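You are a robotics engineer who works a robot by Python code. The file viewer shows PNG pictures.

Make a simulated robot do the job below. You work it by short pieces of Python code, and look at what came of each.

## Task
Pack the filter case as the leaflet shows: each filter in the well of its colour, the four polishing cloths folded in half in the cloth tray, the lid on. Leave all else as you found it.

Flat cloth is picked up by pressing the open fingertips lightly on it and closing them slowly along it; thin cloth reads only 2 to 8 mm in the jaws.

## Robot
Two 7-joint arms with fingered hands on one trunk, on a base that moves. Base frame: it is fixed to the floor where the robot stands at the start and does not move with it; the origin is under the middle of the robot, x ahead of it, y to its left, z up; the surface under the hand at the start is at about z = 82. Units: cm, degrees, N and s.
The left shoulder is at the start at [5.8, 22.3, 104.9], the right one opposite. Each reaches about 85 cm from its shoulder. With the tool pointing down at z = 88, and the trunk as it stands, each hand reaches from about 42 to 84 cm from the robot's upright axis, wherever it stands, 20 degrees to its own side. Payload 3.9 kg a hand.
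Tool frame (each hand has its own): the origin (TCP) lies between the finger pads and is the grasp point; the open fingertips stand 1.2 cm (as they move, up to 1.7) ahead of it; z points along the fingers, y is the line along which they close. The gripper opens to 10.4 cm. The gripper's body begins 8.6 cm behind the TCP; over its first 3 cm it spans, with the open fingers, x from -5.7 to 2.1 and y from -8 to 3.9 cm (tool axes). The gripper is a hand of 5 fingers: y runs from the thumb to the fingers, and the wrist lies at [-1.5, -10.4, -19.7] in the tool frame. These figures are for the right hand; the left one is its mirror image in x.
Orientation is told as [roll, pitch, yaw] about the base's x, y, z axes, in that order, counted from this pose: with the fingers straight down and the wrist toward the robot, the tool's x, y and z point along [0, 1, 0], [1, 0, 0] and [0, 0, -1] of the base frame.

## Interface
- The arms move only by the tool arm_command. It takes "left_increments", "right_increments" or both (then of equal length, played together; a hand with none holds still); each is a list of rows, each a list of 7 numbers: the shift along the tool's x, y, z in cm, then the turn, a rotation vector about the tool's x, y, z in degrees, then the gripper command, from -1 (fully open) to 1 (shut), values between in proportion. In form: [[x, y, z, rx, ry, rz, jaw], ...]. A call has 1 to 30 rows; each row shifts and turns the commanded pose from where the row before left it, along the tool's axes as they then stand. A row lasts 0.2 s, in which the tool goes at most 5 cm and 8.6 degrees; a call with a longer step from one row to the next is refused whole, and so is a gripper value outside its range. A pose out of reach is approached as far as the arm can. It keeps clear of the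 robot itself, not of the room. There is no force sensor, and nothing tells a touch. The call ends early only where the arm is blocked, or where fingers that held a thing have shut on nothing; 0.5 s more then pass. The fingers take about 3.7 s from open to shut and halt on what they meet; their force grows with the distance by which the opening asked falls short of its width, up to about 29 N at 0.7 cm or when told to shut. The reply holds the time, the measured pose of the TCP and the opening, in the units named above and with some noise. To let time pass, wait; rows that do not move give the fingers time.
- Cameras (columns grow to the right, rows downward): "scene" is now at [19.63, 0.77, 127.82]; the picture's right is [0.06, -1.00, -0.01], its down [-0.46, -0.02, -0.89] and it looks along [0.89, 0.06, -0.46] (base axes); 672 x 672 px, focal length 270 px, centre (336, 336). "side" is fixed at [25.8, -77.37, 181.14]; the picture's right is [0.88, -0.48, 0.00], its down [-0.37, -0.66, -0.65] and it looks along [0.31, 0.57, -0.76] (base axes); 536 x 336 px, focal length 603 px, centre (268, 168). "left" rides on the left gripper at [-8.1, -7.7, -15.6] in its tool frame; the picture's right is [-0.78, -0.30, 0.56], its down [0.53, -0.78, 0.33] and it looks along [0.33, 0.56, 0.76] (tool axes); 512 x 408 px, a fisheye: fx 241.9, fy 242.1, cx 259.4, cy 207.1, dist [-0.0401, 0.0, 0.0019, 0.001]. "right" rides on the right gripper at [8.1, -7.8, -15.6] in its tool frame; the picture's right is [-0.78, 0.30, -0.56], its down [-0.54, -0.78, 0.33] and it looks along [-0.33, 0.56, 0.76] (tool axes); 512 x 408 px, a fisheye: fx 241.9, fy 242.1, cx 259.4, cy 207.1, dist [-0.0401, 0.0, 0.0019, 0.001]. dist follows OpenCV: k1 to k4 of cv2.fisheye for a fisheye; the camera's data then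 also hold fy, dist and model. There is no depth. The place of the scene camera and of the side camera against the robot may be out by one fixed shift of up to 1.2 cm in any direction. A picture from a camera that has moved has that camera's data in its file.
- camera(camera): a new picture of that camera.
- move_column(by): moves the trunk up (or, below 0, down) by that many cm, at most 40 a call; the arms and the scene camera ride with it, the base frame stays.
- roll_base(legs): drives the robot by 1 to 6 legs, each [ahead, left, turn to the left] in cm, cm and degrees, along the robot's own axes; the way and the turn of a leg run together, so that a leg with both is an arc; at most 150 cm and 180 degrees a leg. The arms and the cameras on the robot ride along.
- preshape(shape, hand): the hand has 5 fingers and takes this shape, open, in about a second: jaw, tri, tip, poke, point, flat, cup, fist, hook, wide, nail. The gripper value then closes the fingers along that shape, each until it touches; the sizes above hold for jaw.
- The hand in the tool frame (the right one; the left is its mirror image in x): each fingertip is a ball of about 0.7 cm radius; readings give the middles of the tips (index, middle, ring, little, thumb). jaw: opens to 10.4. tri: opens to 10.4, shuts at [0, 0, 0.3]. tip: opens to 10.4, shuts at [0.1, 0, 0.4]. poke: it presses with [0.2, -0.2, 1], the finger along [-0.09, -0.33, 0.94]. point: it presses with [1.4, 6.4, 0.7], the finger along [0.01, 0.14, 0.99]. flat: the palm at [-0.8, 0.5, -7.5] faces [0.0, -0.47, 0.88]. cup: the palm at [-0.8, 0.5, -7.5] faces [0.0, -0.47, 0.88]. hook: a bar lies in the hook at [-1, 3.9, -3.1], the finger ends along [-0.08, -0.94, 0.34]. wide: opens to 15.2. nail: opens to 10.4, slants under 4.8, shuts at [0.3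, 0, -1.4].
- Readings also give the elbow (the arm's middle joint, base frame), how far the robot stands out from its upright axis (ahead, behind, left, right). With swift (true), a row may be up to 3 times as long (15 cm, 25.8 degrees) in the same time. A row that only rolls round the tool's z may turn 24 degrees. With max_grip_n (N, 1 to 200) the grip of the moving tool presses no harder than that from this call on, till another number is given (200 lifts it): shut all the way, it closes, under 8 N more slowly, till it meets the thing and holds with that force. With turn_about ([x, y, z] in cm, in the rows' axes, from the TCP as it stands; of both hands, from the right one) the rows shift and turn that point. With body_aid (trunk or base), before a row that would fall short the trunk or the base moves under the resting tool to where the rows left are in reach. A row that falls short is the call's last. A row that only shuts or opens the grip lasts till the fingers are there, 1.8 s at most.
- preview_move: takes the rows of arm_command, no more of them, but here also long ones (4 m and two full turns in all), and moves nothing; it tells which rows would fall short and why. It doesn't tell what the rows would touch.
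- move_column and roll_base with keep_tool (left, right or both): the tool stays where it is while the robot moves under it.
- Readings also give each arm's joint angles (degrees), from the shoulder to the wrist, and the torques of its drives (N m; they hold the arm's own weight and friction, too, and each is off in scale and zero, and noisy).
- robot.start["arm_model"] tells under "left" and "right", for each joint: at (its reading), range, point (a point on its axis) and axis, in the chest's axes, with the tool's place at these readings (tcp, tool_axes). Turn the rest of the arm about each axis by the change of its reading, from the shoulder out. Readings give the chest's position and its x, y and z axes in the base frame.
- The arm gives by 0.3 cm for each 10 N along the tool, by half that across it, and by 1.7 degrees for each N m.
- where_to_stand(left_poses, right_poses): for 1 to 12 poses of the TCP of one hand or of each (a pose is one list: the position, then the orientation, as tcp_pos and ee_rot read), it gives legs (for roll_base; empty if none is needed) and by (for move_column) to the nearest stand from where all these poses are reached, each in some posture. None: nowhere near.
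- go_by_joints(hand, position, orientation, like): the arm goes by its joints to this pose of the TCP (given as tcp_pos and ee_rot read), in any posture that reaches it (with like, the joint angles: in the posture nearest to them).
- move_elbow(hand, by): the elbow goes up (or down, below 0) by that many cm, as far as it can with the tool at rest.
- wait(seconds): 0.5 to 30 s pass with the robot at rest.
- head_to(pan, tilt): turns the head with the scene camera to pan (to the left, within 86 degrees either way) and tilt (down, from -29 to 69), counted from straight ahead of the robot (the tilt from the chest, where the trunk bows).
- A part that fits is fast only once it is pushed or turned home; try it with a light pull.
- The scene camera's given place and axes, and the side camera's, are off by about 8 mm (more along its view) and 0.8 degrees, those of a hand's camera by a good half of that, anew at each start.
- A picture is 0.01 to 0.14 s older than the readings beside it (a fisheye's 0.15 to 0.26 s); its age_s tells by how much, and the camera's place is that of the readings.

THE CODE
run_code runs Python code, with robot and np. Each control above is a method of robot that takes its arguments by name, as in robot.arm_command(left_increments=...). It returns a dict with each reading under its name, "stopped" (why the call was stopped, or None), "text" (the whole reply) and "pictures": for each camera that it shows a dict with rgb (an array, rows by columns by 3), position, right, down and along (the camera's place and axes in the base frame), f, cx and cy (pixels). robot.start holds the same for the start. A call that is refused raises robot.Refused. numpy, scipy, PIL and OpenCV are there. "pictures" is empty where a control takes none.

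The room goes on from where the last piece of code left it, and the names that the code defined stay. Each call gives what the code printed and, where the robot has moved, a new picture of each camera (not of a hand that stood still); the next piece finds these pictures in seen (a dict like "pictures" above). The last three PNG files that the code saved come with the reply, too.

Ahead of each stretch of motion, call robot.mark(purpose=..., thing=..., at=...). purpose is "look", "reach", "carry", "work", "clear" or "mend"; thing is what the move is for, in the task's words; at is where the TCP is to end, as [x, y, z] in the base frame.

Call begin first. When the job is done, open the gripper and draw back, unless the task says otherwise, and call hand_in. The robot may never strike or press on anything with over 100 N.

Request:
begin()

```text
The code runs in /workdir/runs/start0.
time_s: 0.0
left_tcp_pos: [54.58, 26.3, 96.34]
left_ee_rot: [0.0, 0.1, 0.0]
left_width: 10.37
left_shape: jaw
left_fingertips: [[-0.61, 5.83, 0.27], [1.06, 5.88, 0.4], [2.72, 5.97, -0.01], [4.34, 5.71, -1.93], [0.0, -5.89, 0.25]]
left_joint angles: [82.8, 51.0, -45.4, 108.4, 60.1, -97.3, 42.6]
left_joint torques: [14.68, 2.02, 5.82, -0.98, -0.41, 0.74, 0.1]
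left_elbow: [27.0, 46.9, 99.9]
right_tcp_pos: [44.99, -14.68, 101.77]
right_ee_rot: [0.1, 0.0, -0.1]
right_width: 10.37
right_shape: jaw
right_fingertips: [[0.57, 5.81, 0.31], [-1.11, 5.97, 0.41], [-2.75, 5.85, 0.04], [-4.29, 5.72, -1.96], [0.04, -5.91, 0.24]]
right_joint angles: [117.7, 46.3, -75.5, 123.2, -100.8, 97.4, -105.4]
right_joint torques: [11.86, -2.43, 5.45, -2.62, -0.68, -0.2, -0.05]
right_elbow: [28.5, -44.7, 112.8]
trunk travel left (down, up): [-17.3, 21.8]
robot x, y, heading: [0.36, 0.05, 0.0]
stands out: [62.0, 42.0, 55.0, 52.0]
chest position: [2.1, 0.04, 105.5]
chest axes: [[0.9853, -0.0001, -0.1708], [0.0, 1.0, -0.0004], [0.1708, 0.0004, 0.9853]]
head pan, tilt: [3.6, 17.6]
at 0 s; pictures: scene, right, left, side
```

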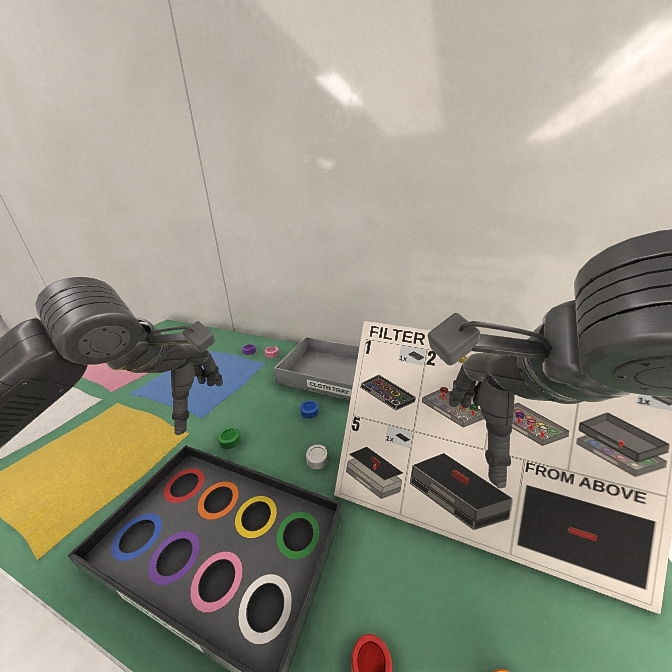

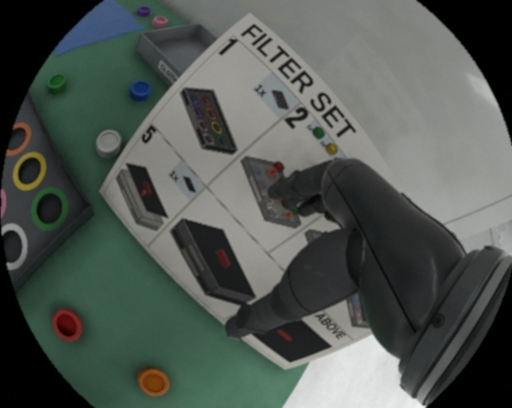

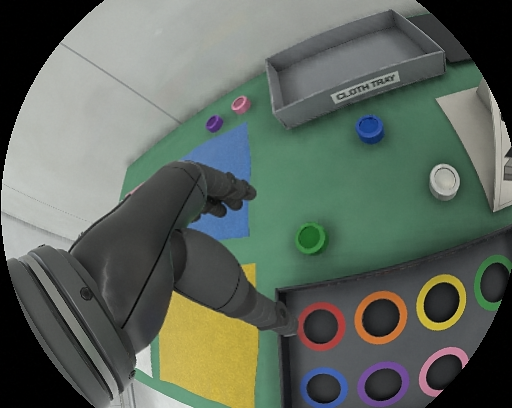

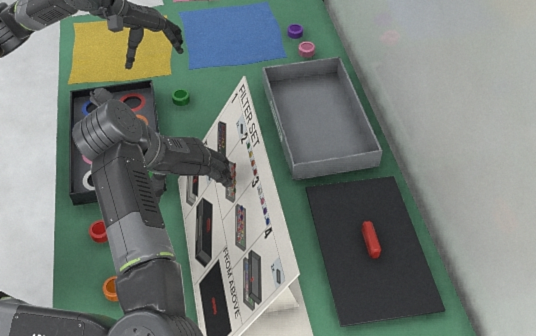

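```python
from PIL import Image
import cv2, json
S=robot.start
print([k for k in S.keys()])
for k,p in S['pictures'].items():
    print(k,{kk:(vv if kk!='rgb' else vv.shape) for kk,vv in p.items()})
print(S['arm_model'])
def crop(p,box,s,name):
    im=Image.fromarray(p['rgb'] if isinstance(p,dict) else p).crop(box)
    im=im.resize((int(im.width*s),int(im.height*s)),Image.LANCZOS); im.save(name)
P=S['pictures']
crop(P['scene'],(320,300,672,630),3.5,'a.png')
crop(P['right'],(80,0,420,380),3,'b.png')
crop(P['side'],(0,0,536,336),2.5,'c.png')
```

```text
['stopped', 'text', 'time_s', 'left_tcp_pos', 'left_ee_rot', 'left_width', 'left_shape', 'left_fingertips', 'left_joint angles', 'left_joint torques', 'left_elbow', 'right_tcp_pos', 'right_ee_rot', 'right_width', 'right_shape', 'right_fingertips', 'right_joint angles', 'right_joint torques', 'right_elbow', 'trunk travel left (down, up)', 'robot x, y, heading', 'stands out', 'chest position', 'chest axes', 'head pan, tilt', 'pictures', 'arm_model']
scene {'position': array([ 19.63,   0.77, 127.82]), 'right': array([ 0.0622, -0.998 , -0.0104]), 'down': array([-0.4604, -0.0194, -0.8875]), 'along': array([ 0.8855,  0.0599, -0.4607]), 'f': 270.3, 'cx': 336.0, 'cy': 336.0, 'age_s': 0.037, 'rgb': (672, 672, 3)}
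right {'position': array([ 37.32,  -6.58, 117.36]), 'right': array([ 0.2948, -0.7774,  0.5557]), 'down': array([-0.7767, -0.5337, -0.3344]), 'along': array([ 0.5565, -0.333 , -0.7612]), 'f': 241.9, 'cx': 259.4, 'cy': 207.1, 'fy': 242.1, 'dist': array([-0.0401,  0.    ,  0.0019,  0.001 ]), 'model': 'fisheye', 'age_s': 0.191, 'rgb': (408, 512, 3)}
left {'position': array([ 46.85,  18.24, 111.93]), 'right': array([-0.2956, -0.7768, -0.556 ]), 'down': array([-0.7779,  0.5335, -0.332 ]), 'along': array([ 0.5545,  0.3344, -0.762 ]), 'f': 241.9, 'cx': 259.4, 'cy': 207.1, 'fy': 242.1, 'dist': array([-0.0401,  0.    ,  0.0019,  0.001 ]), 'model': 'fisheye', 'age_s': 0.226, 'rgb': (408, 512, 3)}
side {'position': array([ 25.8 , -77.37, 181.14]), 'right': array([ 0.8758, -0.4828,  0.    ]), 'down': array([-0.3662, -0.6644, -0.6515]), 'along': array([ 0.3145,  0.5706, -0.7586]), 'f': 602.8, 'cx': 268.0, 'cy': 168.0, 'age_s': 0.091, 'rgb': (336, 536, 3)}
{'left': {'at': [82.77, 51.0, -45.45, 108.42, 60.13, -97.35, 42.61], 'range': [[-66.0, 170.0], [-23.0, 147.0], [-147.0, 147.0], [2.0, 144.0], [-164.0, 164.0], [-115.0, 115.0], [-172.0, 172.0]], 'point': [[3.79, 15.31, 0.04], [3.79, 22.27, 0.05], [9.92, 29.9, -0.72], [25.52, 46.83, -1.25], [31.04, 41.52, 5.0], [39.4, 27.72, 17.75], [43.41, 27.72, 13.98]], 'axis': [[0.0001, -1.0, -0.0004], [0.1239, -0.0004, 0.9923], [-0.6245, -0.7772, 0.0777], [0.4527, -0.4413, -0.7748], [-0.4065, 0.6712, -0.6198], [-0.4627, -0.7362, -0.4938], [-0.7293, -0.0005, 0.6842]], 'slides': [False, False, False, False, False, False, False], 'tcp': [53.06, 26.23, 0.09], 'tool_axes': [[-0.0007, 1.0, 0.0], [0.9853, 0.0006, 0.1707], [0.1707, 0.0002, -0.9853]]}, 'right': {'at': [117.75, 46.34, -75.54, 123.2, -100.76, 97.36, -105.37], 'range': [[-66.0, 170.0], [-23.0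, 147.0], [-147.0, 147.0], [2.0, 144.0], [-164.0, 164.0], [-115.0, 115.0], [-172.0, 172.0]], 'point': [[3.79, -15.39, 0.03], [3.79, -22.34, 0.03], [9.79, -29.46, 3.2], [24.79, -44.71, 11.68], [27.2, -35.94, 15.56], [28.98, -16.3, 21.36], [33.0, -16.29, 17.61]], 'axis': [[0.0001, -1.0, -0.0004], [0.4672, 0.0004, -0.8841], [0.6104, -0.7236, 0.3223], [-0.6121, -0.1727, 0.7717], [0.0864, 0.9554, 0.2823], [-0.6579, 0.2675, -0.704], [0.7309, 0.0015, -0.6825]], 'slides': [False, False, False, False, False, False, False], 'tcp': [42.68, -14.76, 3.74], 'tool_axes': [[0.0006, 1.0, 0.0029], [0.9849, -0.0011, 0.173], [0.173, 0.0028, -0.9849]]}}
at 0 s; pictures: a.png, b.png, c.png
```

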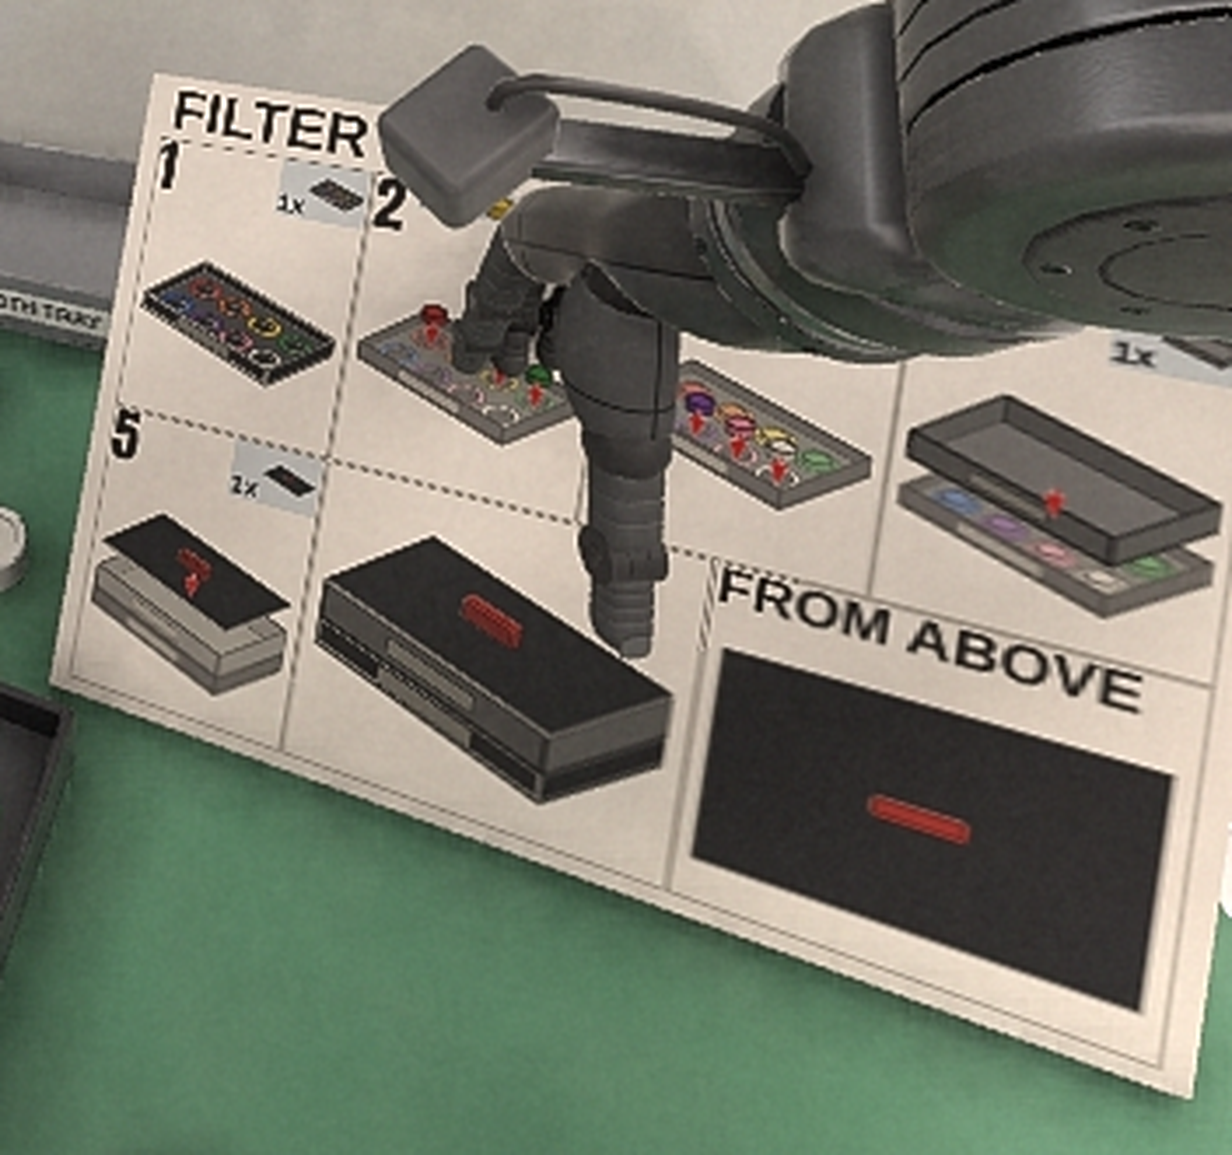

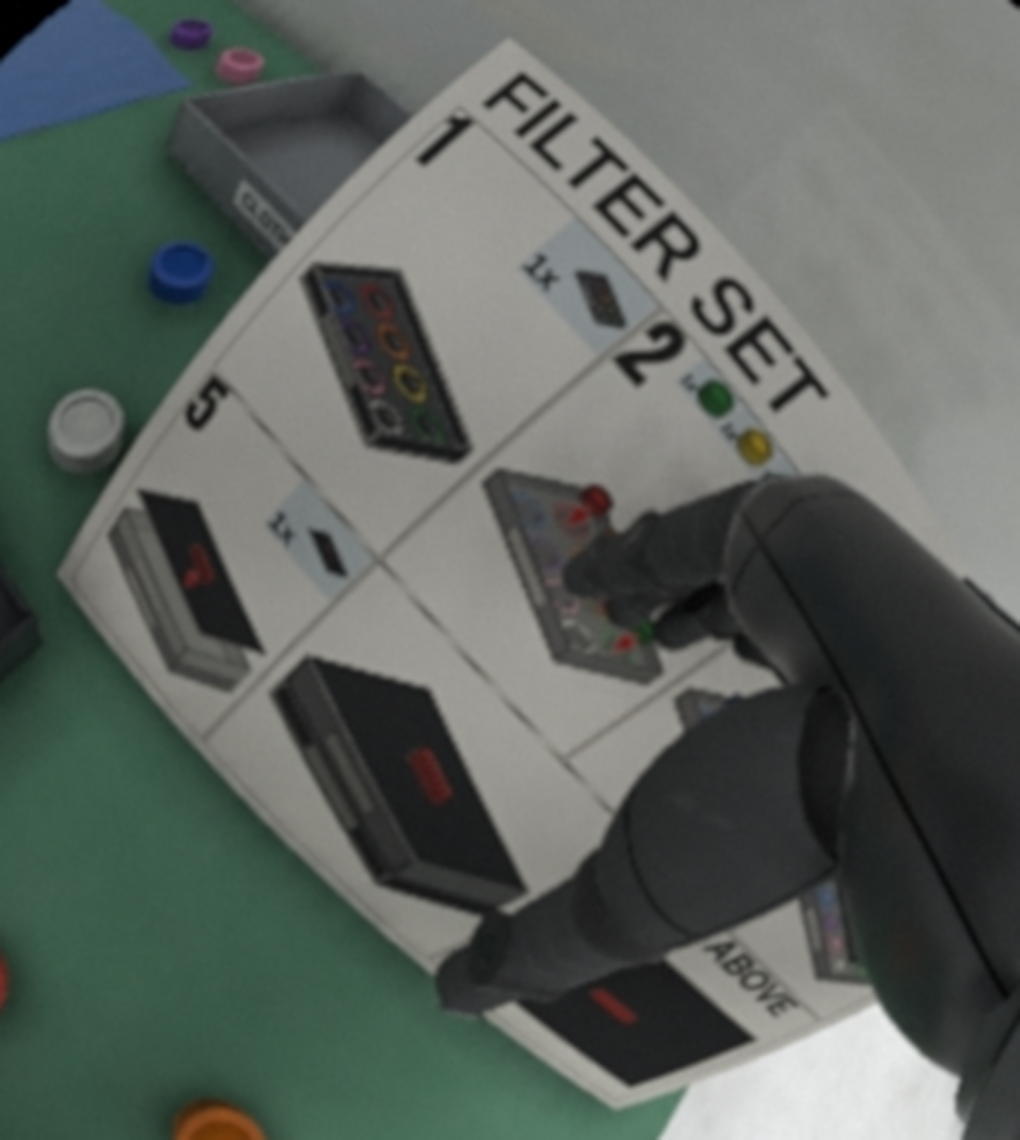

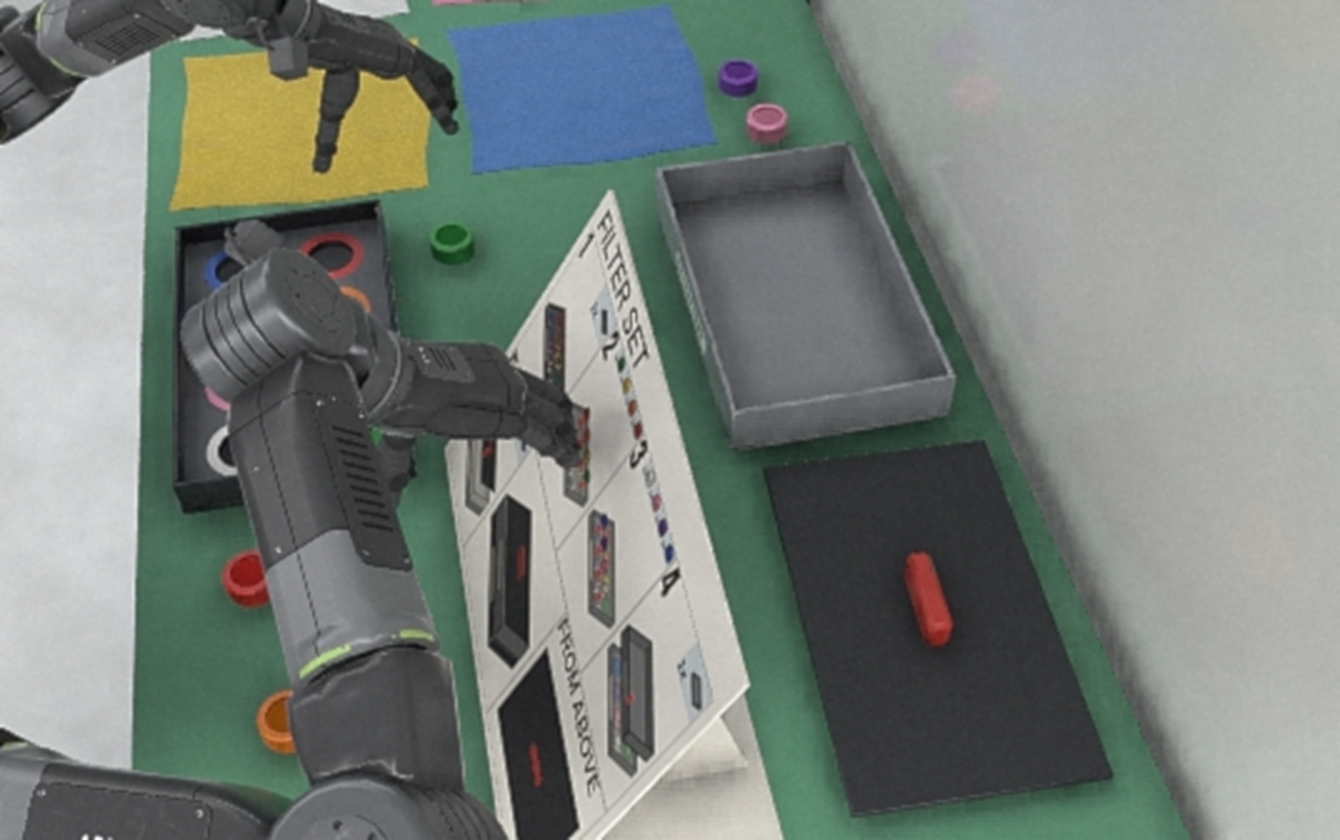

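```python
from scipy.spatial.transform import Rotation as Rot
def proj(p,X):
    X=np.asarray(X,float); d=X-p['position']
    x=d@p['right']; y=d@p['down']; z=d@p['along']
    if p.get('model')=='fisheye':
        r=np.hypot(x,y); th=np.arctan2(r,z); k=p['dist']
        td=th*(1+k[0]*th**2+k[1]*th**4+k[2]*th**6+k[3]*th**8)
        s=td/np.maximum(r,1e-9)
        return np.stack([p['f']*x*s+p['cx'],p['fy']*y*s+p['cy']],-1)
    z=np.where(z>1e-3,z,1e-3)
    return np.stack([p['f']*x/z+p['cx'],p['f']*y/z+p['cy']],-1)
def ray(p,u,v):
    if p.get('model')=='fisheye':
        a=(u-p['cx'])/p['f']; b=(v-p['cy'])/p['fy']; td=np.hypot(a,b); k=p['dist']; th=td
        for _ in range(20):
            th=th-(th*(1+k[0]*th**2+k[1]*th**4+k[2]*th**6+k[3]*th**8)-td)/(1+3*k[0]*th**2+5*k[1]*th**4+7*k[2]*th**6+9*k[3]*th**8)
        s=np.sin(th)/max(td,1e-9); d=a*s*p['right']+b*s*p['down']+np.cos(th)*p['along']
    else:
        d=(u-p['cx'])/p['f']*p['right']+(v-p['cy'])/p['f']*p['down']+p['along']
    return d/np.linalg.norm(d)
def hit(p,u,v,z):
    d=ray(p,u,v); return p['position']+d*(z-p['position'][2])/d[2]
def tri(obs):
    A=np.zeros((3,3));b=np.zeros(3)
    for p,u,v in obs:
        d=ray(p,u,v); M=np.eye(3)-np.outer(d,d); A+=M; b+=M@p['position']
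    X=np.linalg.solve(A,b)
    return X,[np.round(proj(p,X)-[u,v],1) for p,u,v in obs]
def top(p,z,x0,x1,y0,y1,s=8,grid=10):
    # picture: up = +x, left = +y
    xs=x1-(np.arange(int((x1-x0)*s))+.5)/s; ys=y1-(np.arange(int((y1-y0)*s))+.5)/s
    XX,YY=np.meshgrid(xs,ys,indexing='ij')
    uv=proj(p,np.stack([XX,YY,np.full_like(XX,z)],-1)).astype(np.float32)
    im=cv2.remap(p['rgb'],uv[...,0],uv[...,1],cv2.INTER_CUBIC)
    if grid:
        for x in np.arange(np.ceil(x0/grid)*grid,x1,grid):
            r=int((x1-x)*s); im[r:r+1,::3]=255; cv2.putText(im,'%g'%x,(2,r-2),0,.45,(255,255,0),1)
        for y in np.arange(np.ceil(y0/grid)*grid,y1,grid):
            c=int((y1-y)*s); im[::3,c:c+1]=255; cv2.putText(im,'%g'%y,(c+2,12),0,.45,(255,255,0),1)
    return im
def sv(im,n): Image.fromarray(im).save(n)
sv(top(P['scene'],82,10,120,-50,100),'a.png')
sv(top(P['side'],82,10,120,-50,100),'b.png')
sv(top(P['left'],82,10,120,-50,100),'c.png')
```

```text
at 0 s; pictures: a.png, b.png, c.png
```

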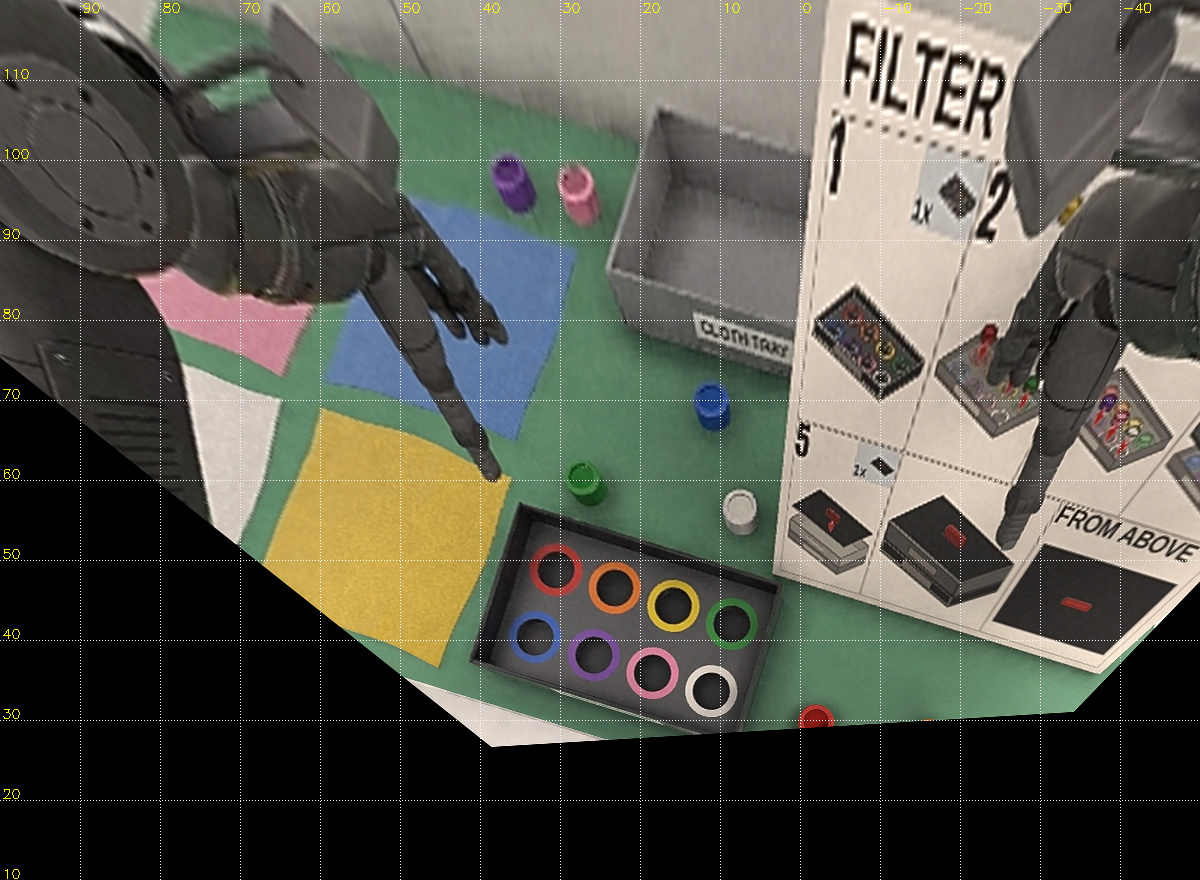

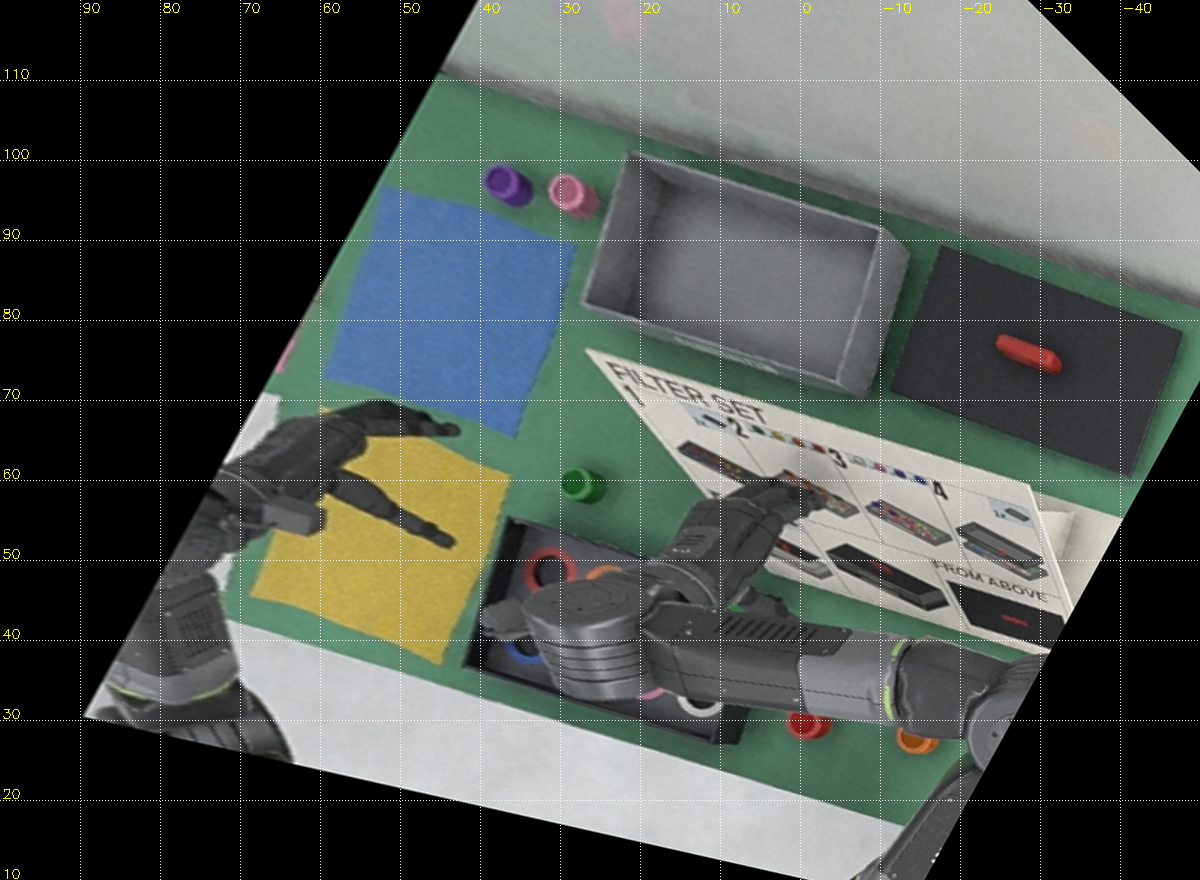

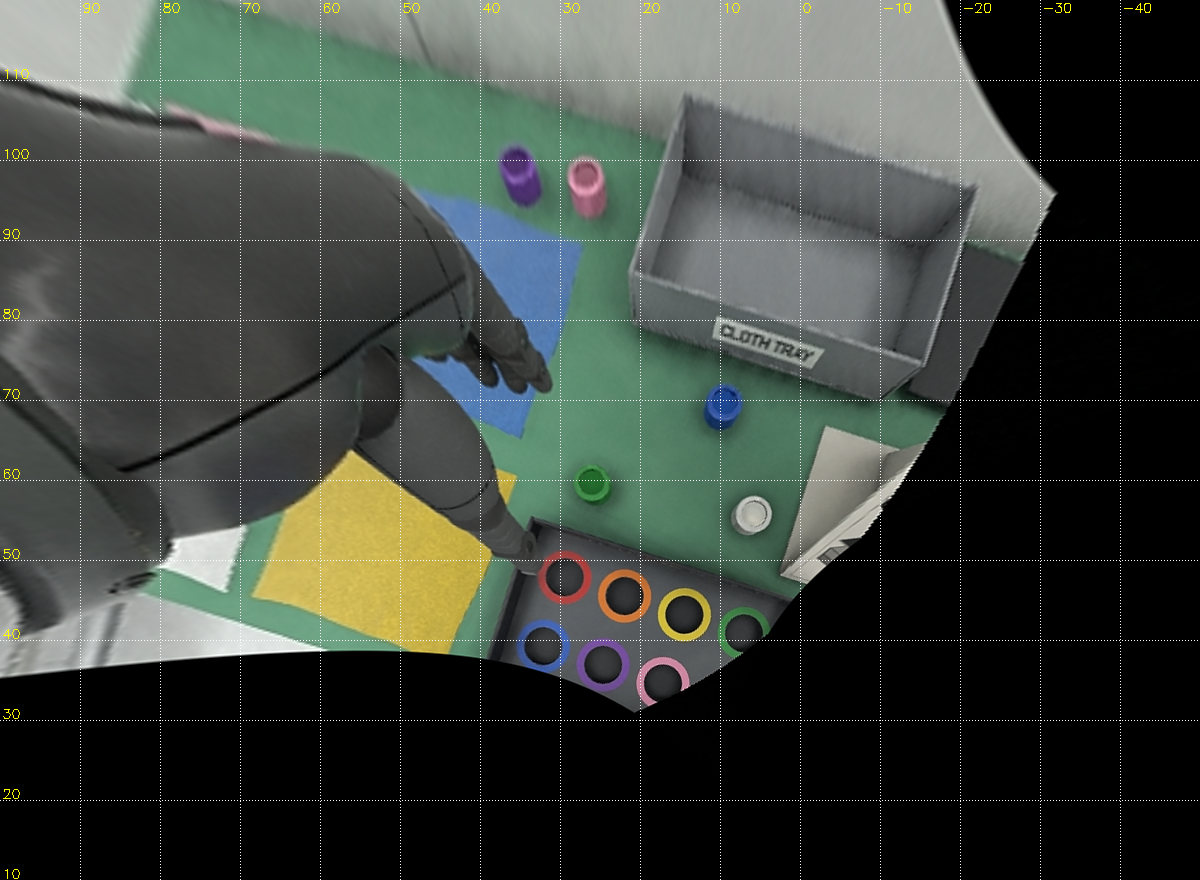

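```python
robot.mark(purpose="look",thing="yellow filter",at=S['right_tcp_pos'])
r=robot.head_to(pan=-30,tilt=48)
print(r['text'])
pR=r['pictures'].get('scene') or robot.camera(camera='scene')['pictures']['scene']
sv(top(pR,82,0,100,-100,50),'a.png')
```

```text
time_s: 1.4
left_tcp_pos: [54.59, 26.34, 96.31]
left_ee_rot: [-0.1, 0.2, 0.0]
left_width: 10.37
left_shape: jaw
left_fingertips: [[-0.61, 5.83, 0.27], [1.06, 5.88, 0.4], [2.72, 5.97, -0.01], [4.34, 5.71, -1.93], [0.0, -5.89, 0.25]]
left_joint angles: [82.7, 51.0, -45.4, 108.4, 60.2, -97.3, 42.6]
left_joint torques: [14.45, 2.55, 6.06, -0.64, -0.42, 0.76, 0.11]
left_elbow: [27.0, 46.9, 99.9]
right_tcp_pos: [44.98, -14.68, 101.76]
right_ee_rot: [0.1, 0.0, -0.1]
right_width: 10.37
right_shape: jaw
right_fingertips: [[0.57, 5.81, 0.31], [-1.11, 5.97, 0.41], [-2.75, 5.85, 0.04], [-4.29, 5.72, -1.96], [0.04, -5.91, 0.24]]
right_joint angles: [117.7, 46.3, -75.5, 123.2, -100.7, 97.4, -105.4]
right_joint torques: [11.62, -1.84, 5.48, -2.74, -0.67, -0.19, -0.06]
right_elbow: [28.5, -44.7, 112.8]
trunk travel left (down, up): [-17.3, 21.8]
robot x, y, heading: [0.36, 0.05, 0.0]
stands out: [62.0, 42.0, 55.0, 52.0]
chest position: [2.1, 0.04, 105.5]
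chest axes: [[0.9853, -0.0001, -0.1708], [0.0, 1.0, -0.0004], [0.1708, 0.0003, 0.9853]]
head pan, tilt: [-30.1, 47.9]
at 1 s; pictures: scene, side, a.png
```

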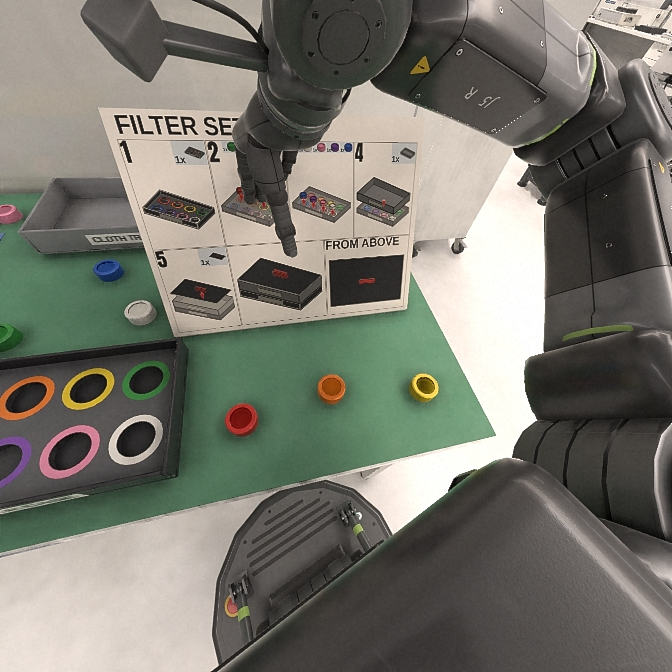

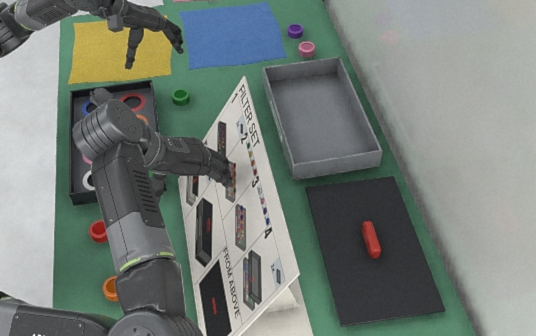

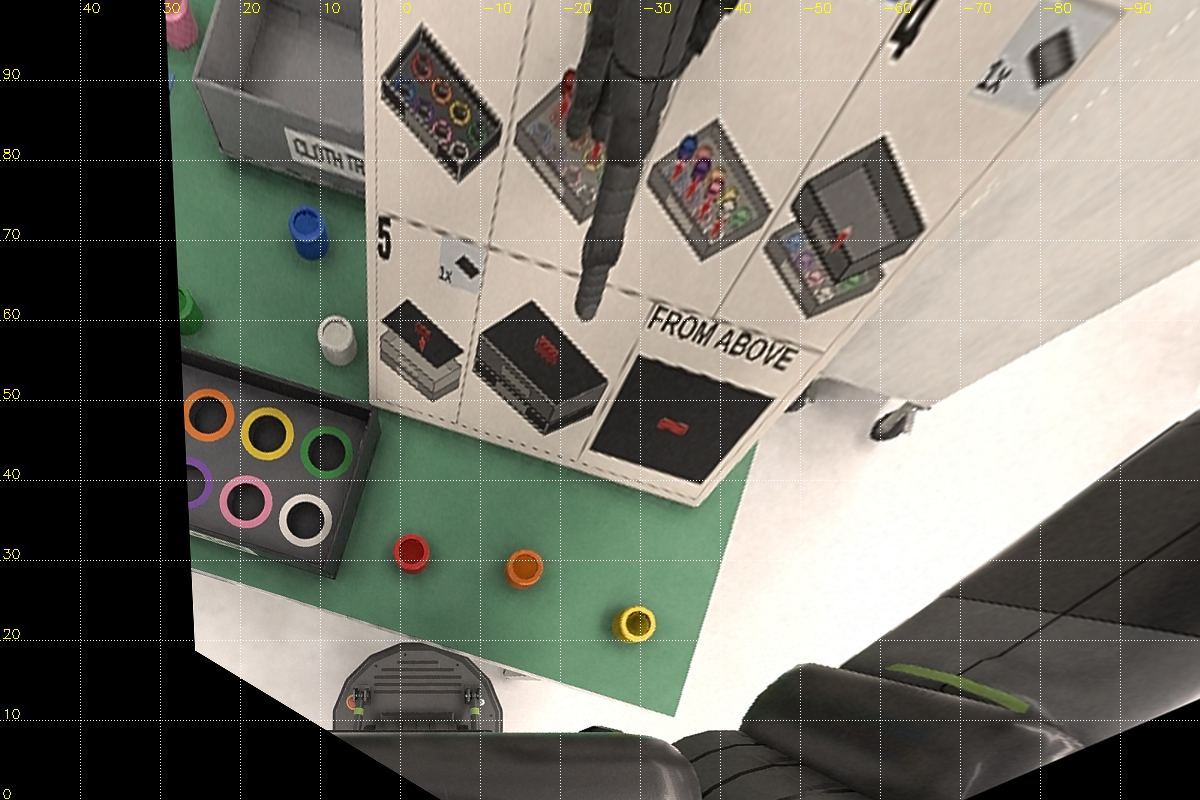

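```python
crop(pR,(90,90,430,350),3.6,'b.png')
robot.mark(purpose="look",thing="filter case and polishing cloths",at=S['left_tcp_pos'])
r=robot.head_to(pan=33,tilt=42)
pL=r['pictures'].get('scene') or robot.camera(camera='scene')['pictures']['scene']
sv(top(pL,82,10,130,-20,130),'a.png')
print({k:v for k,v in pL.items() if k!='rgb'})
print({k:v for k,v in pR.items() if k!='rgb'})
```

```text
{'position': array([ 15.83,   5.52, 123.76]), 'right': array([ 0.5377, -0.838 , -0.0929]), 'down': array([-0.6792, -0.3652, -0.6366]), 'along': array([ 0.4996,  0.4054, -0.7656]), 'f': 270.3, 'cx': 336.0, 'cy': 336.0, 'age_s': 0.028}
{'position': array([ 15.38,  -4.67, 122.82]), 'right': array([-0.4938, -0.8653,  0.0859]), 'down': array([-0.7473,  0.3718, -0.5507]), 'along': array([ 0.4445, -0.3361, -0.8303]), 'f': 270.3, 'cx': 336.0, 'cy': 336.0, 'age_s': 0.029}
at 3 s; pictures: scene, side, b.png, a.png
```

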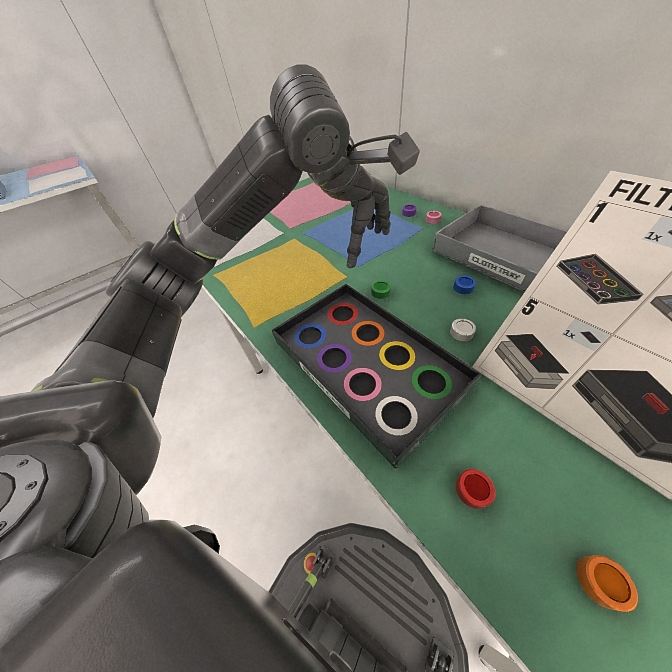

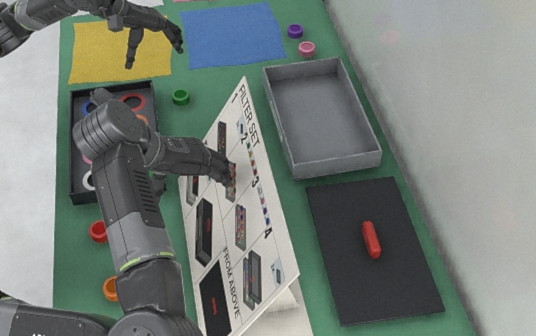

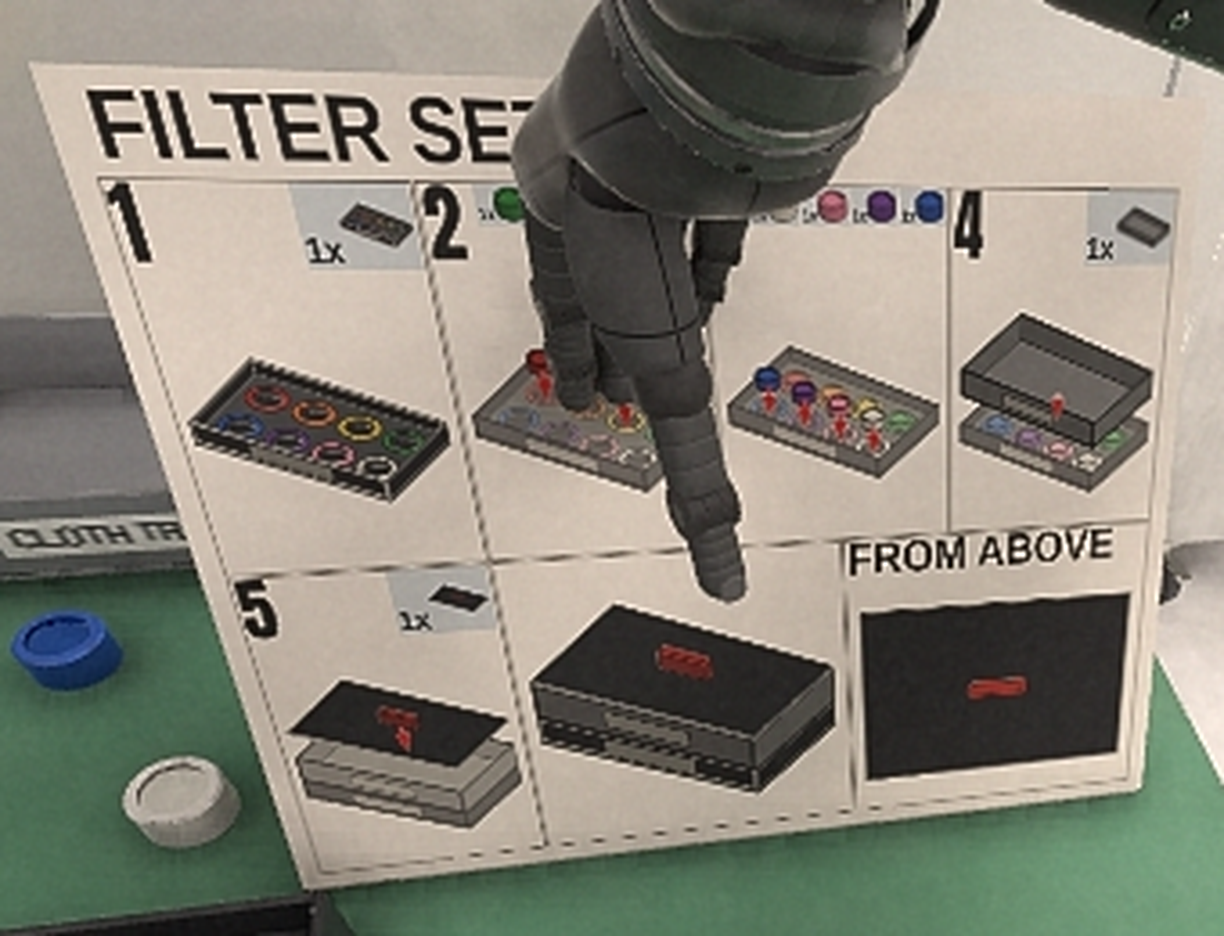

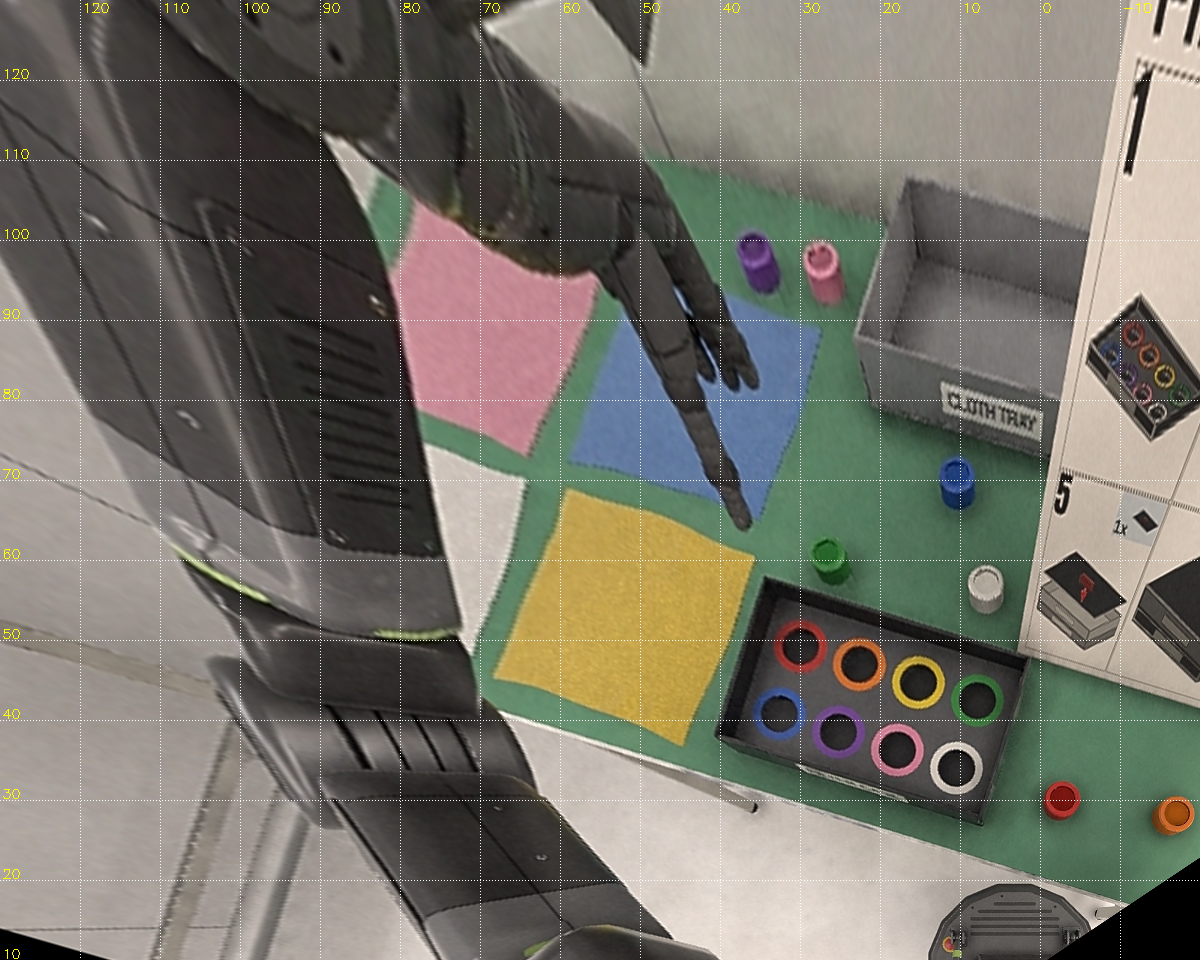

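```python
def snap(cam,n=6):
    ps=[robot.camera(camera=cam)['pictures'][cam] for _ in range(n)]
    p=dict(ps[-1]); p['rgb']=np.mean([q['rgb'].astype(np.float32) for q in ps],0).round().astype(np.uint8)
    for k in ['position','right','down','along']: p[k]=np.mean([q[k] for q in ps],0)
    return p
pL=snap('scene'); pS=snap('side'); pHL=snap('left'); pHR=snap('right')
def gam(im,g=0.6): return (255*(im/255.)**g).astype(np.uint8)
def zoom(p,box,s,name,g=1.0,step=10,marks=None):
    im=Image.fromarray(gam(p['rgb'],g)).crop(box)
    im=np.array(im.resize((int(im.width*s),int(im.height*s)),Image.BICUBIC))
    for u in range(int(np.ceil(box[0]/step)*step),box[2],step):
        c=int((u-box[0]+.5)*s); im[:8,c]=(255,255,0); 
        if u%(2*step)==0: cv2.putText(im,str(u),(c-12,20),0,.4,(255,255,0),1)
    for v in range(int(np.ceil(box[1]/step)*step),box[3],step):
        c=int((v-box[1]+.5)*s); im[c,:8]=(255,255,0)
        if v%(2*step)==0: cv2.putText(im,str(v),(9,c+4),0,.4,(255,255,0),1)
    if marks is not None:
        for m in marks:
            m=np.atleast_2d(m); q=((m-np.array(box[:2])+.5)*s)
            if len(q)==1: cv2.drawMarker(im,tuple(int(t) for t in q[0]),(0,255,255),cv2.MARKER_CROSS,9,1)
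            else: cv2.polylines(im,[(q*16).astype(np.int32)],False,(0,255,255),1,cv2.LINE_AA,4)
    if name: sv(im,name)
    return im
zoom(pL,(260,260,510,520),4.5,'a.png',0.6)
zoom(pHL,(250,150,512,408),4.5,'b.png',0.6)
zoom(pR,(0,280,280,540),4.5,'c.png',0.6)
```

```text
at 3 s; pictures: a.png, b.png, c.png
```

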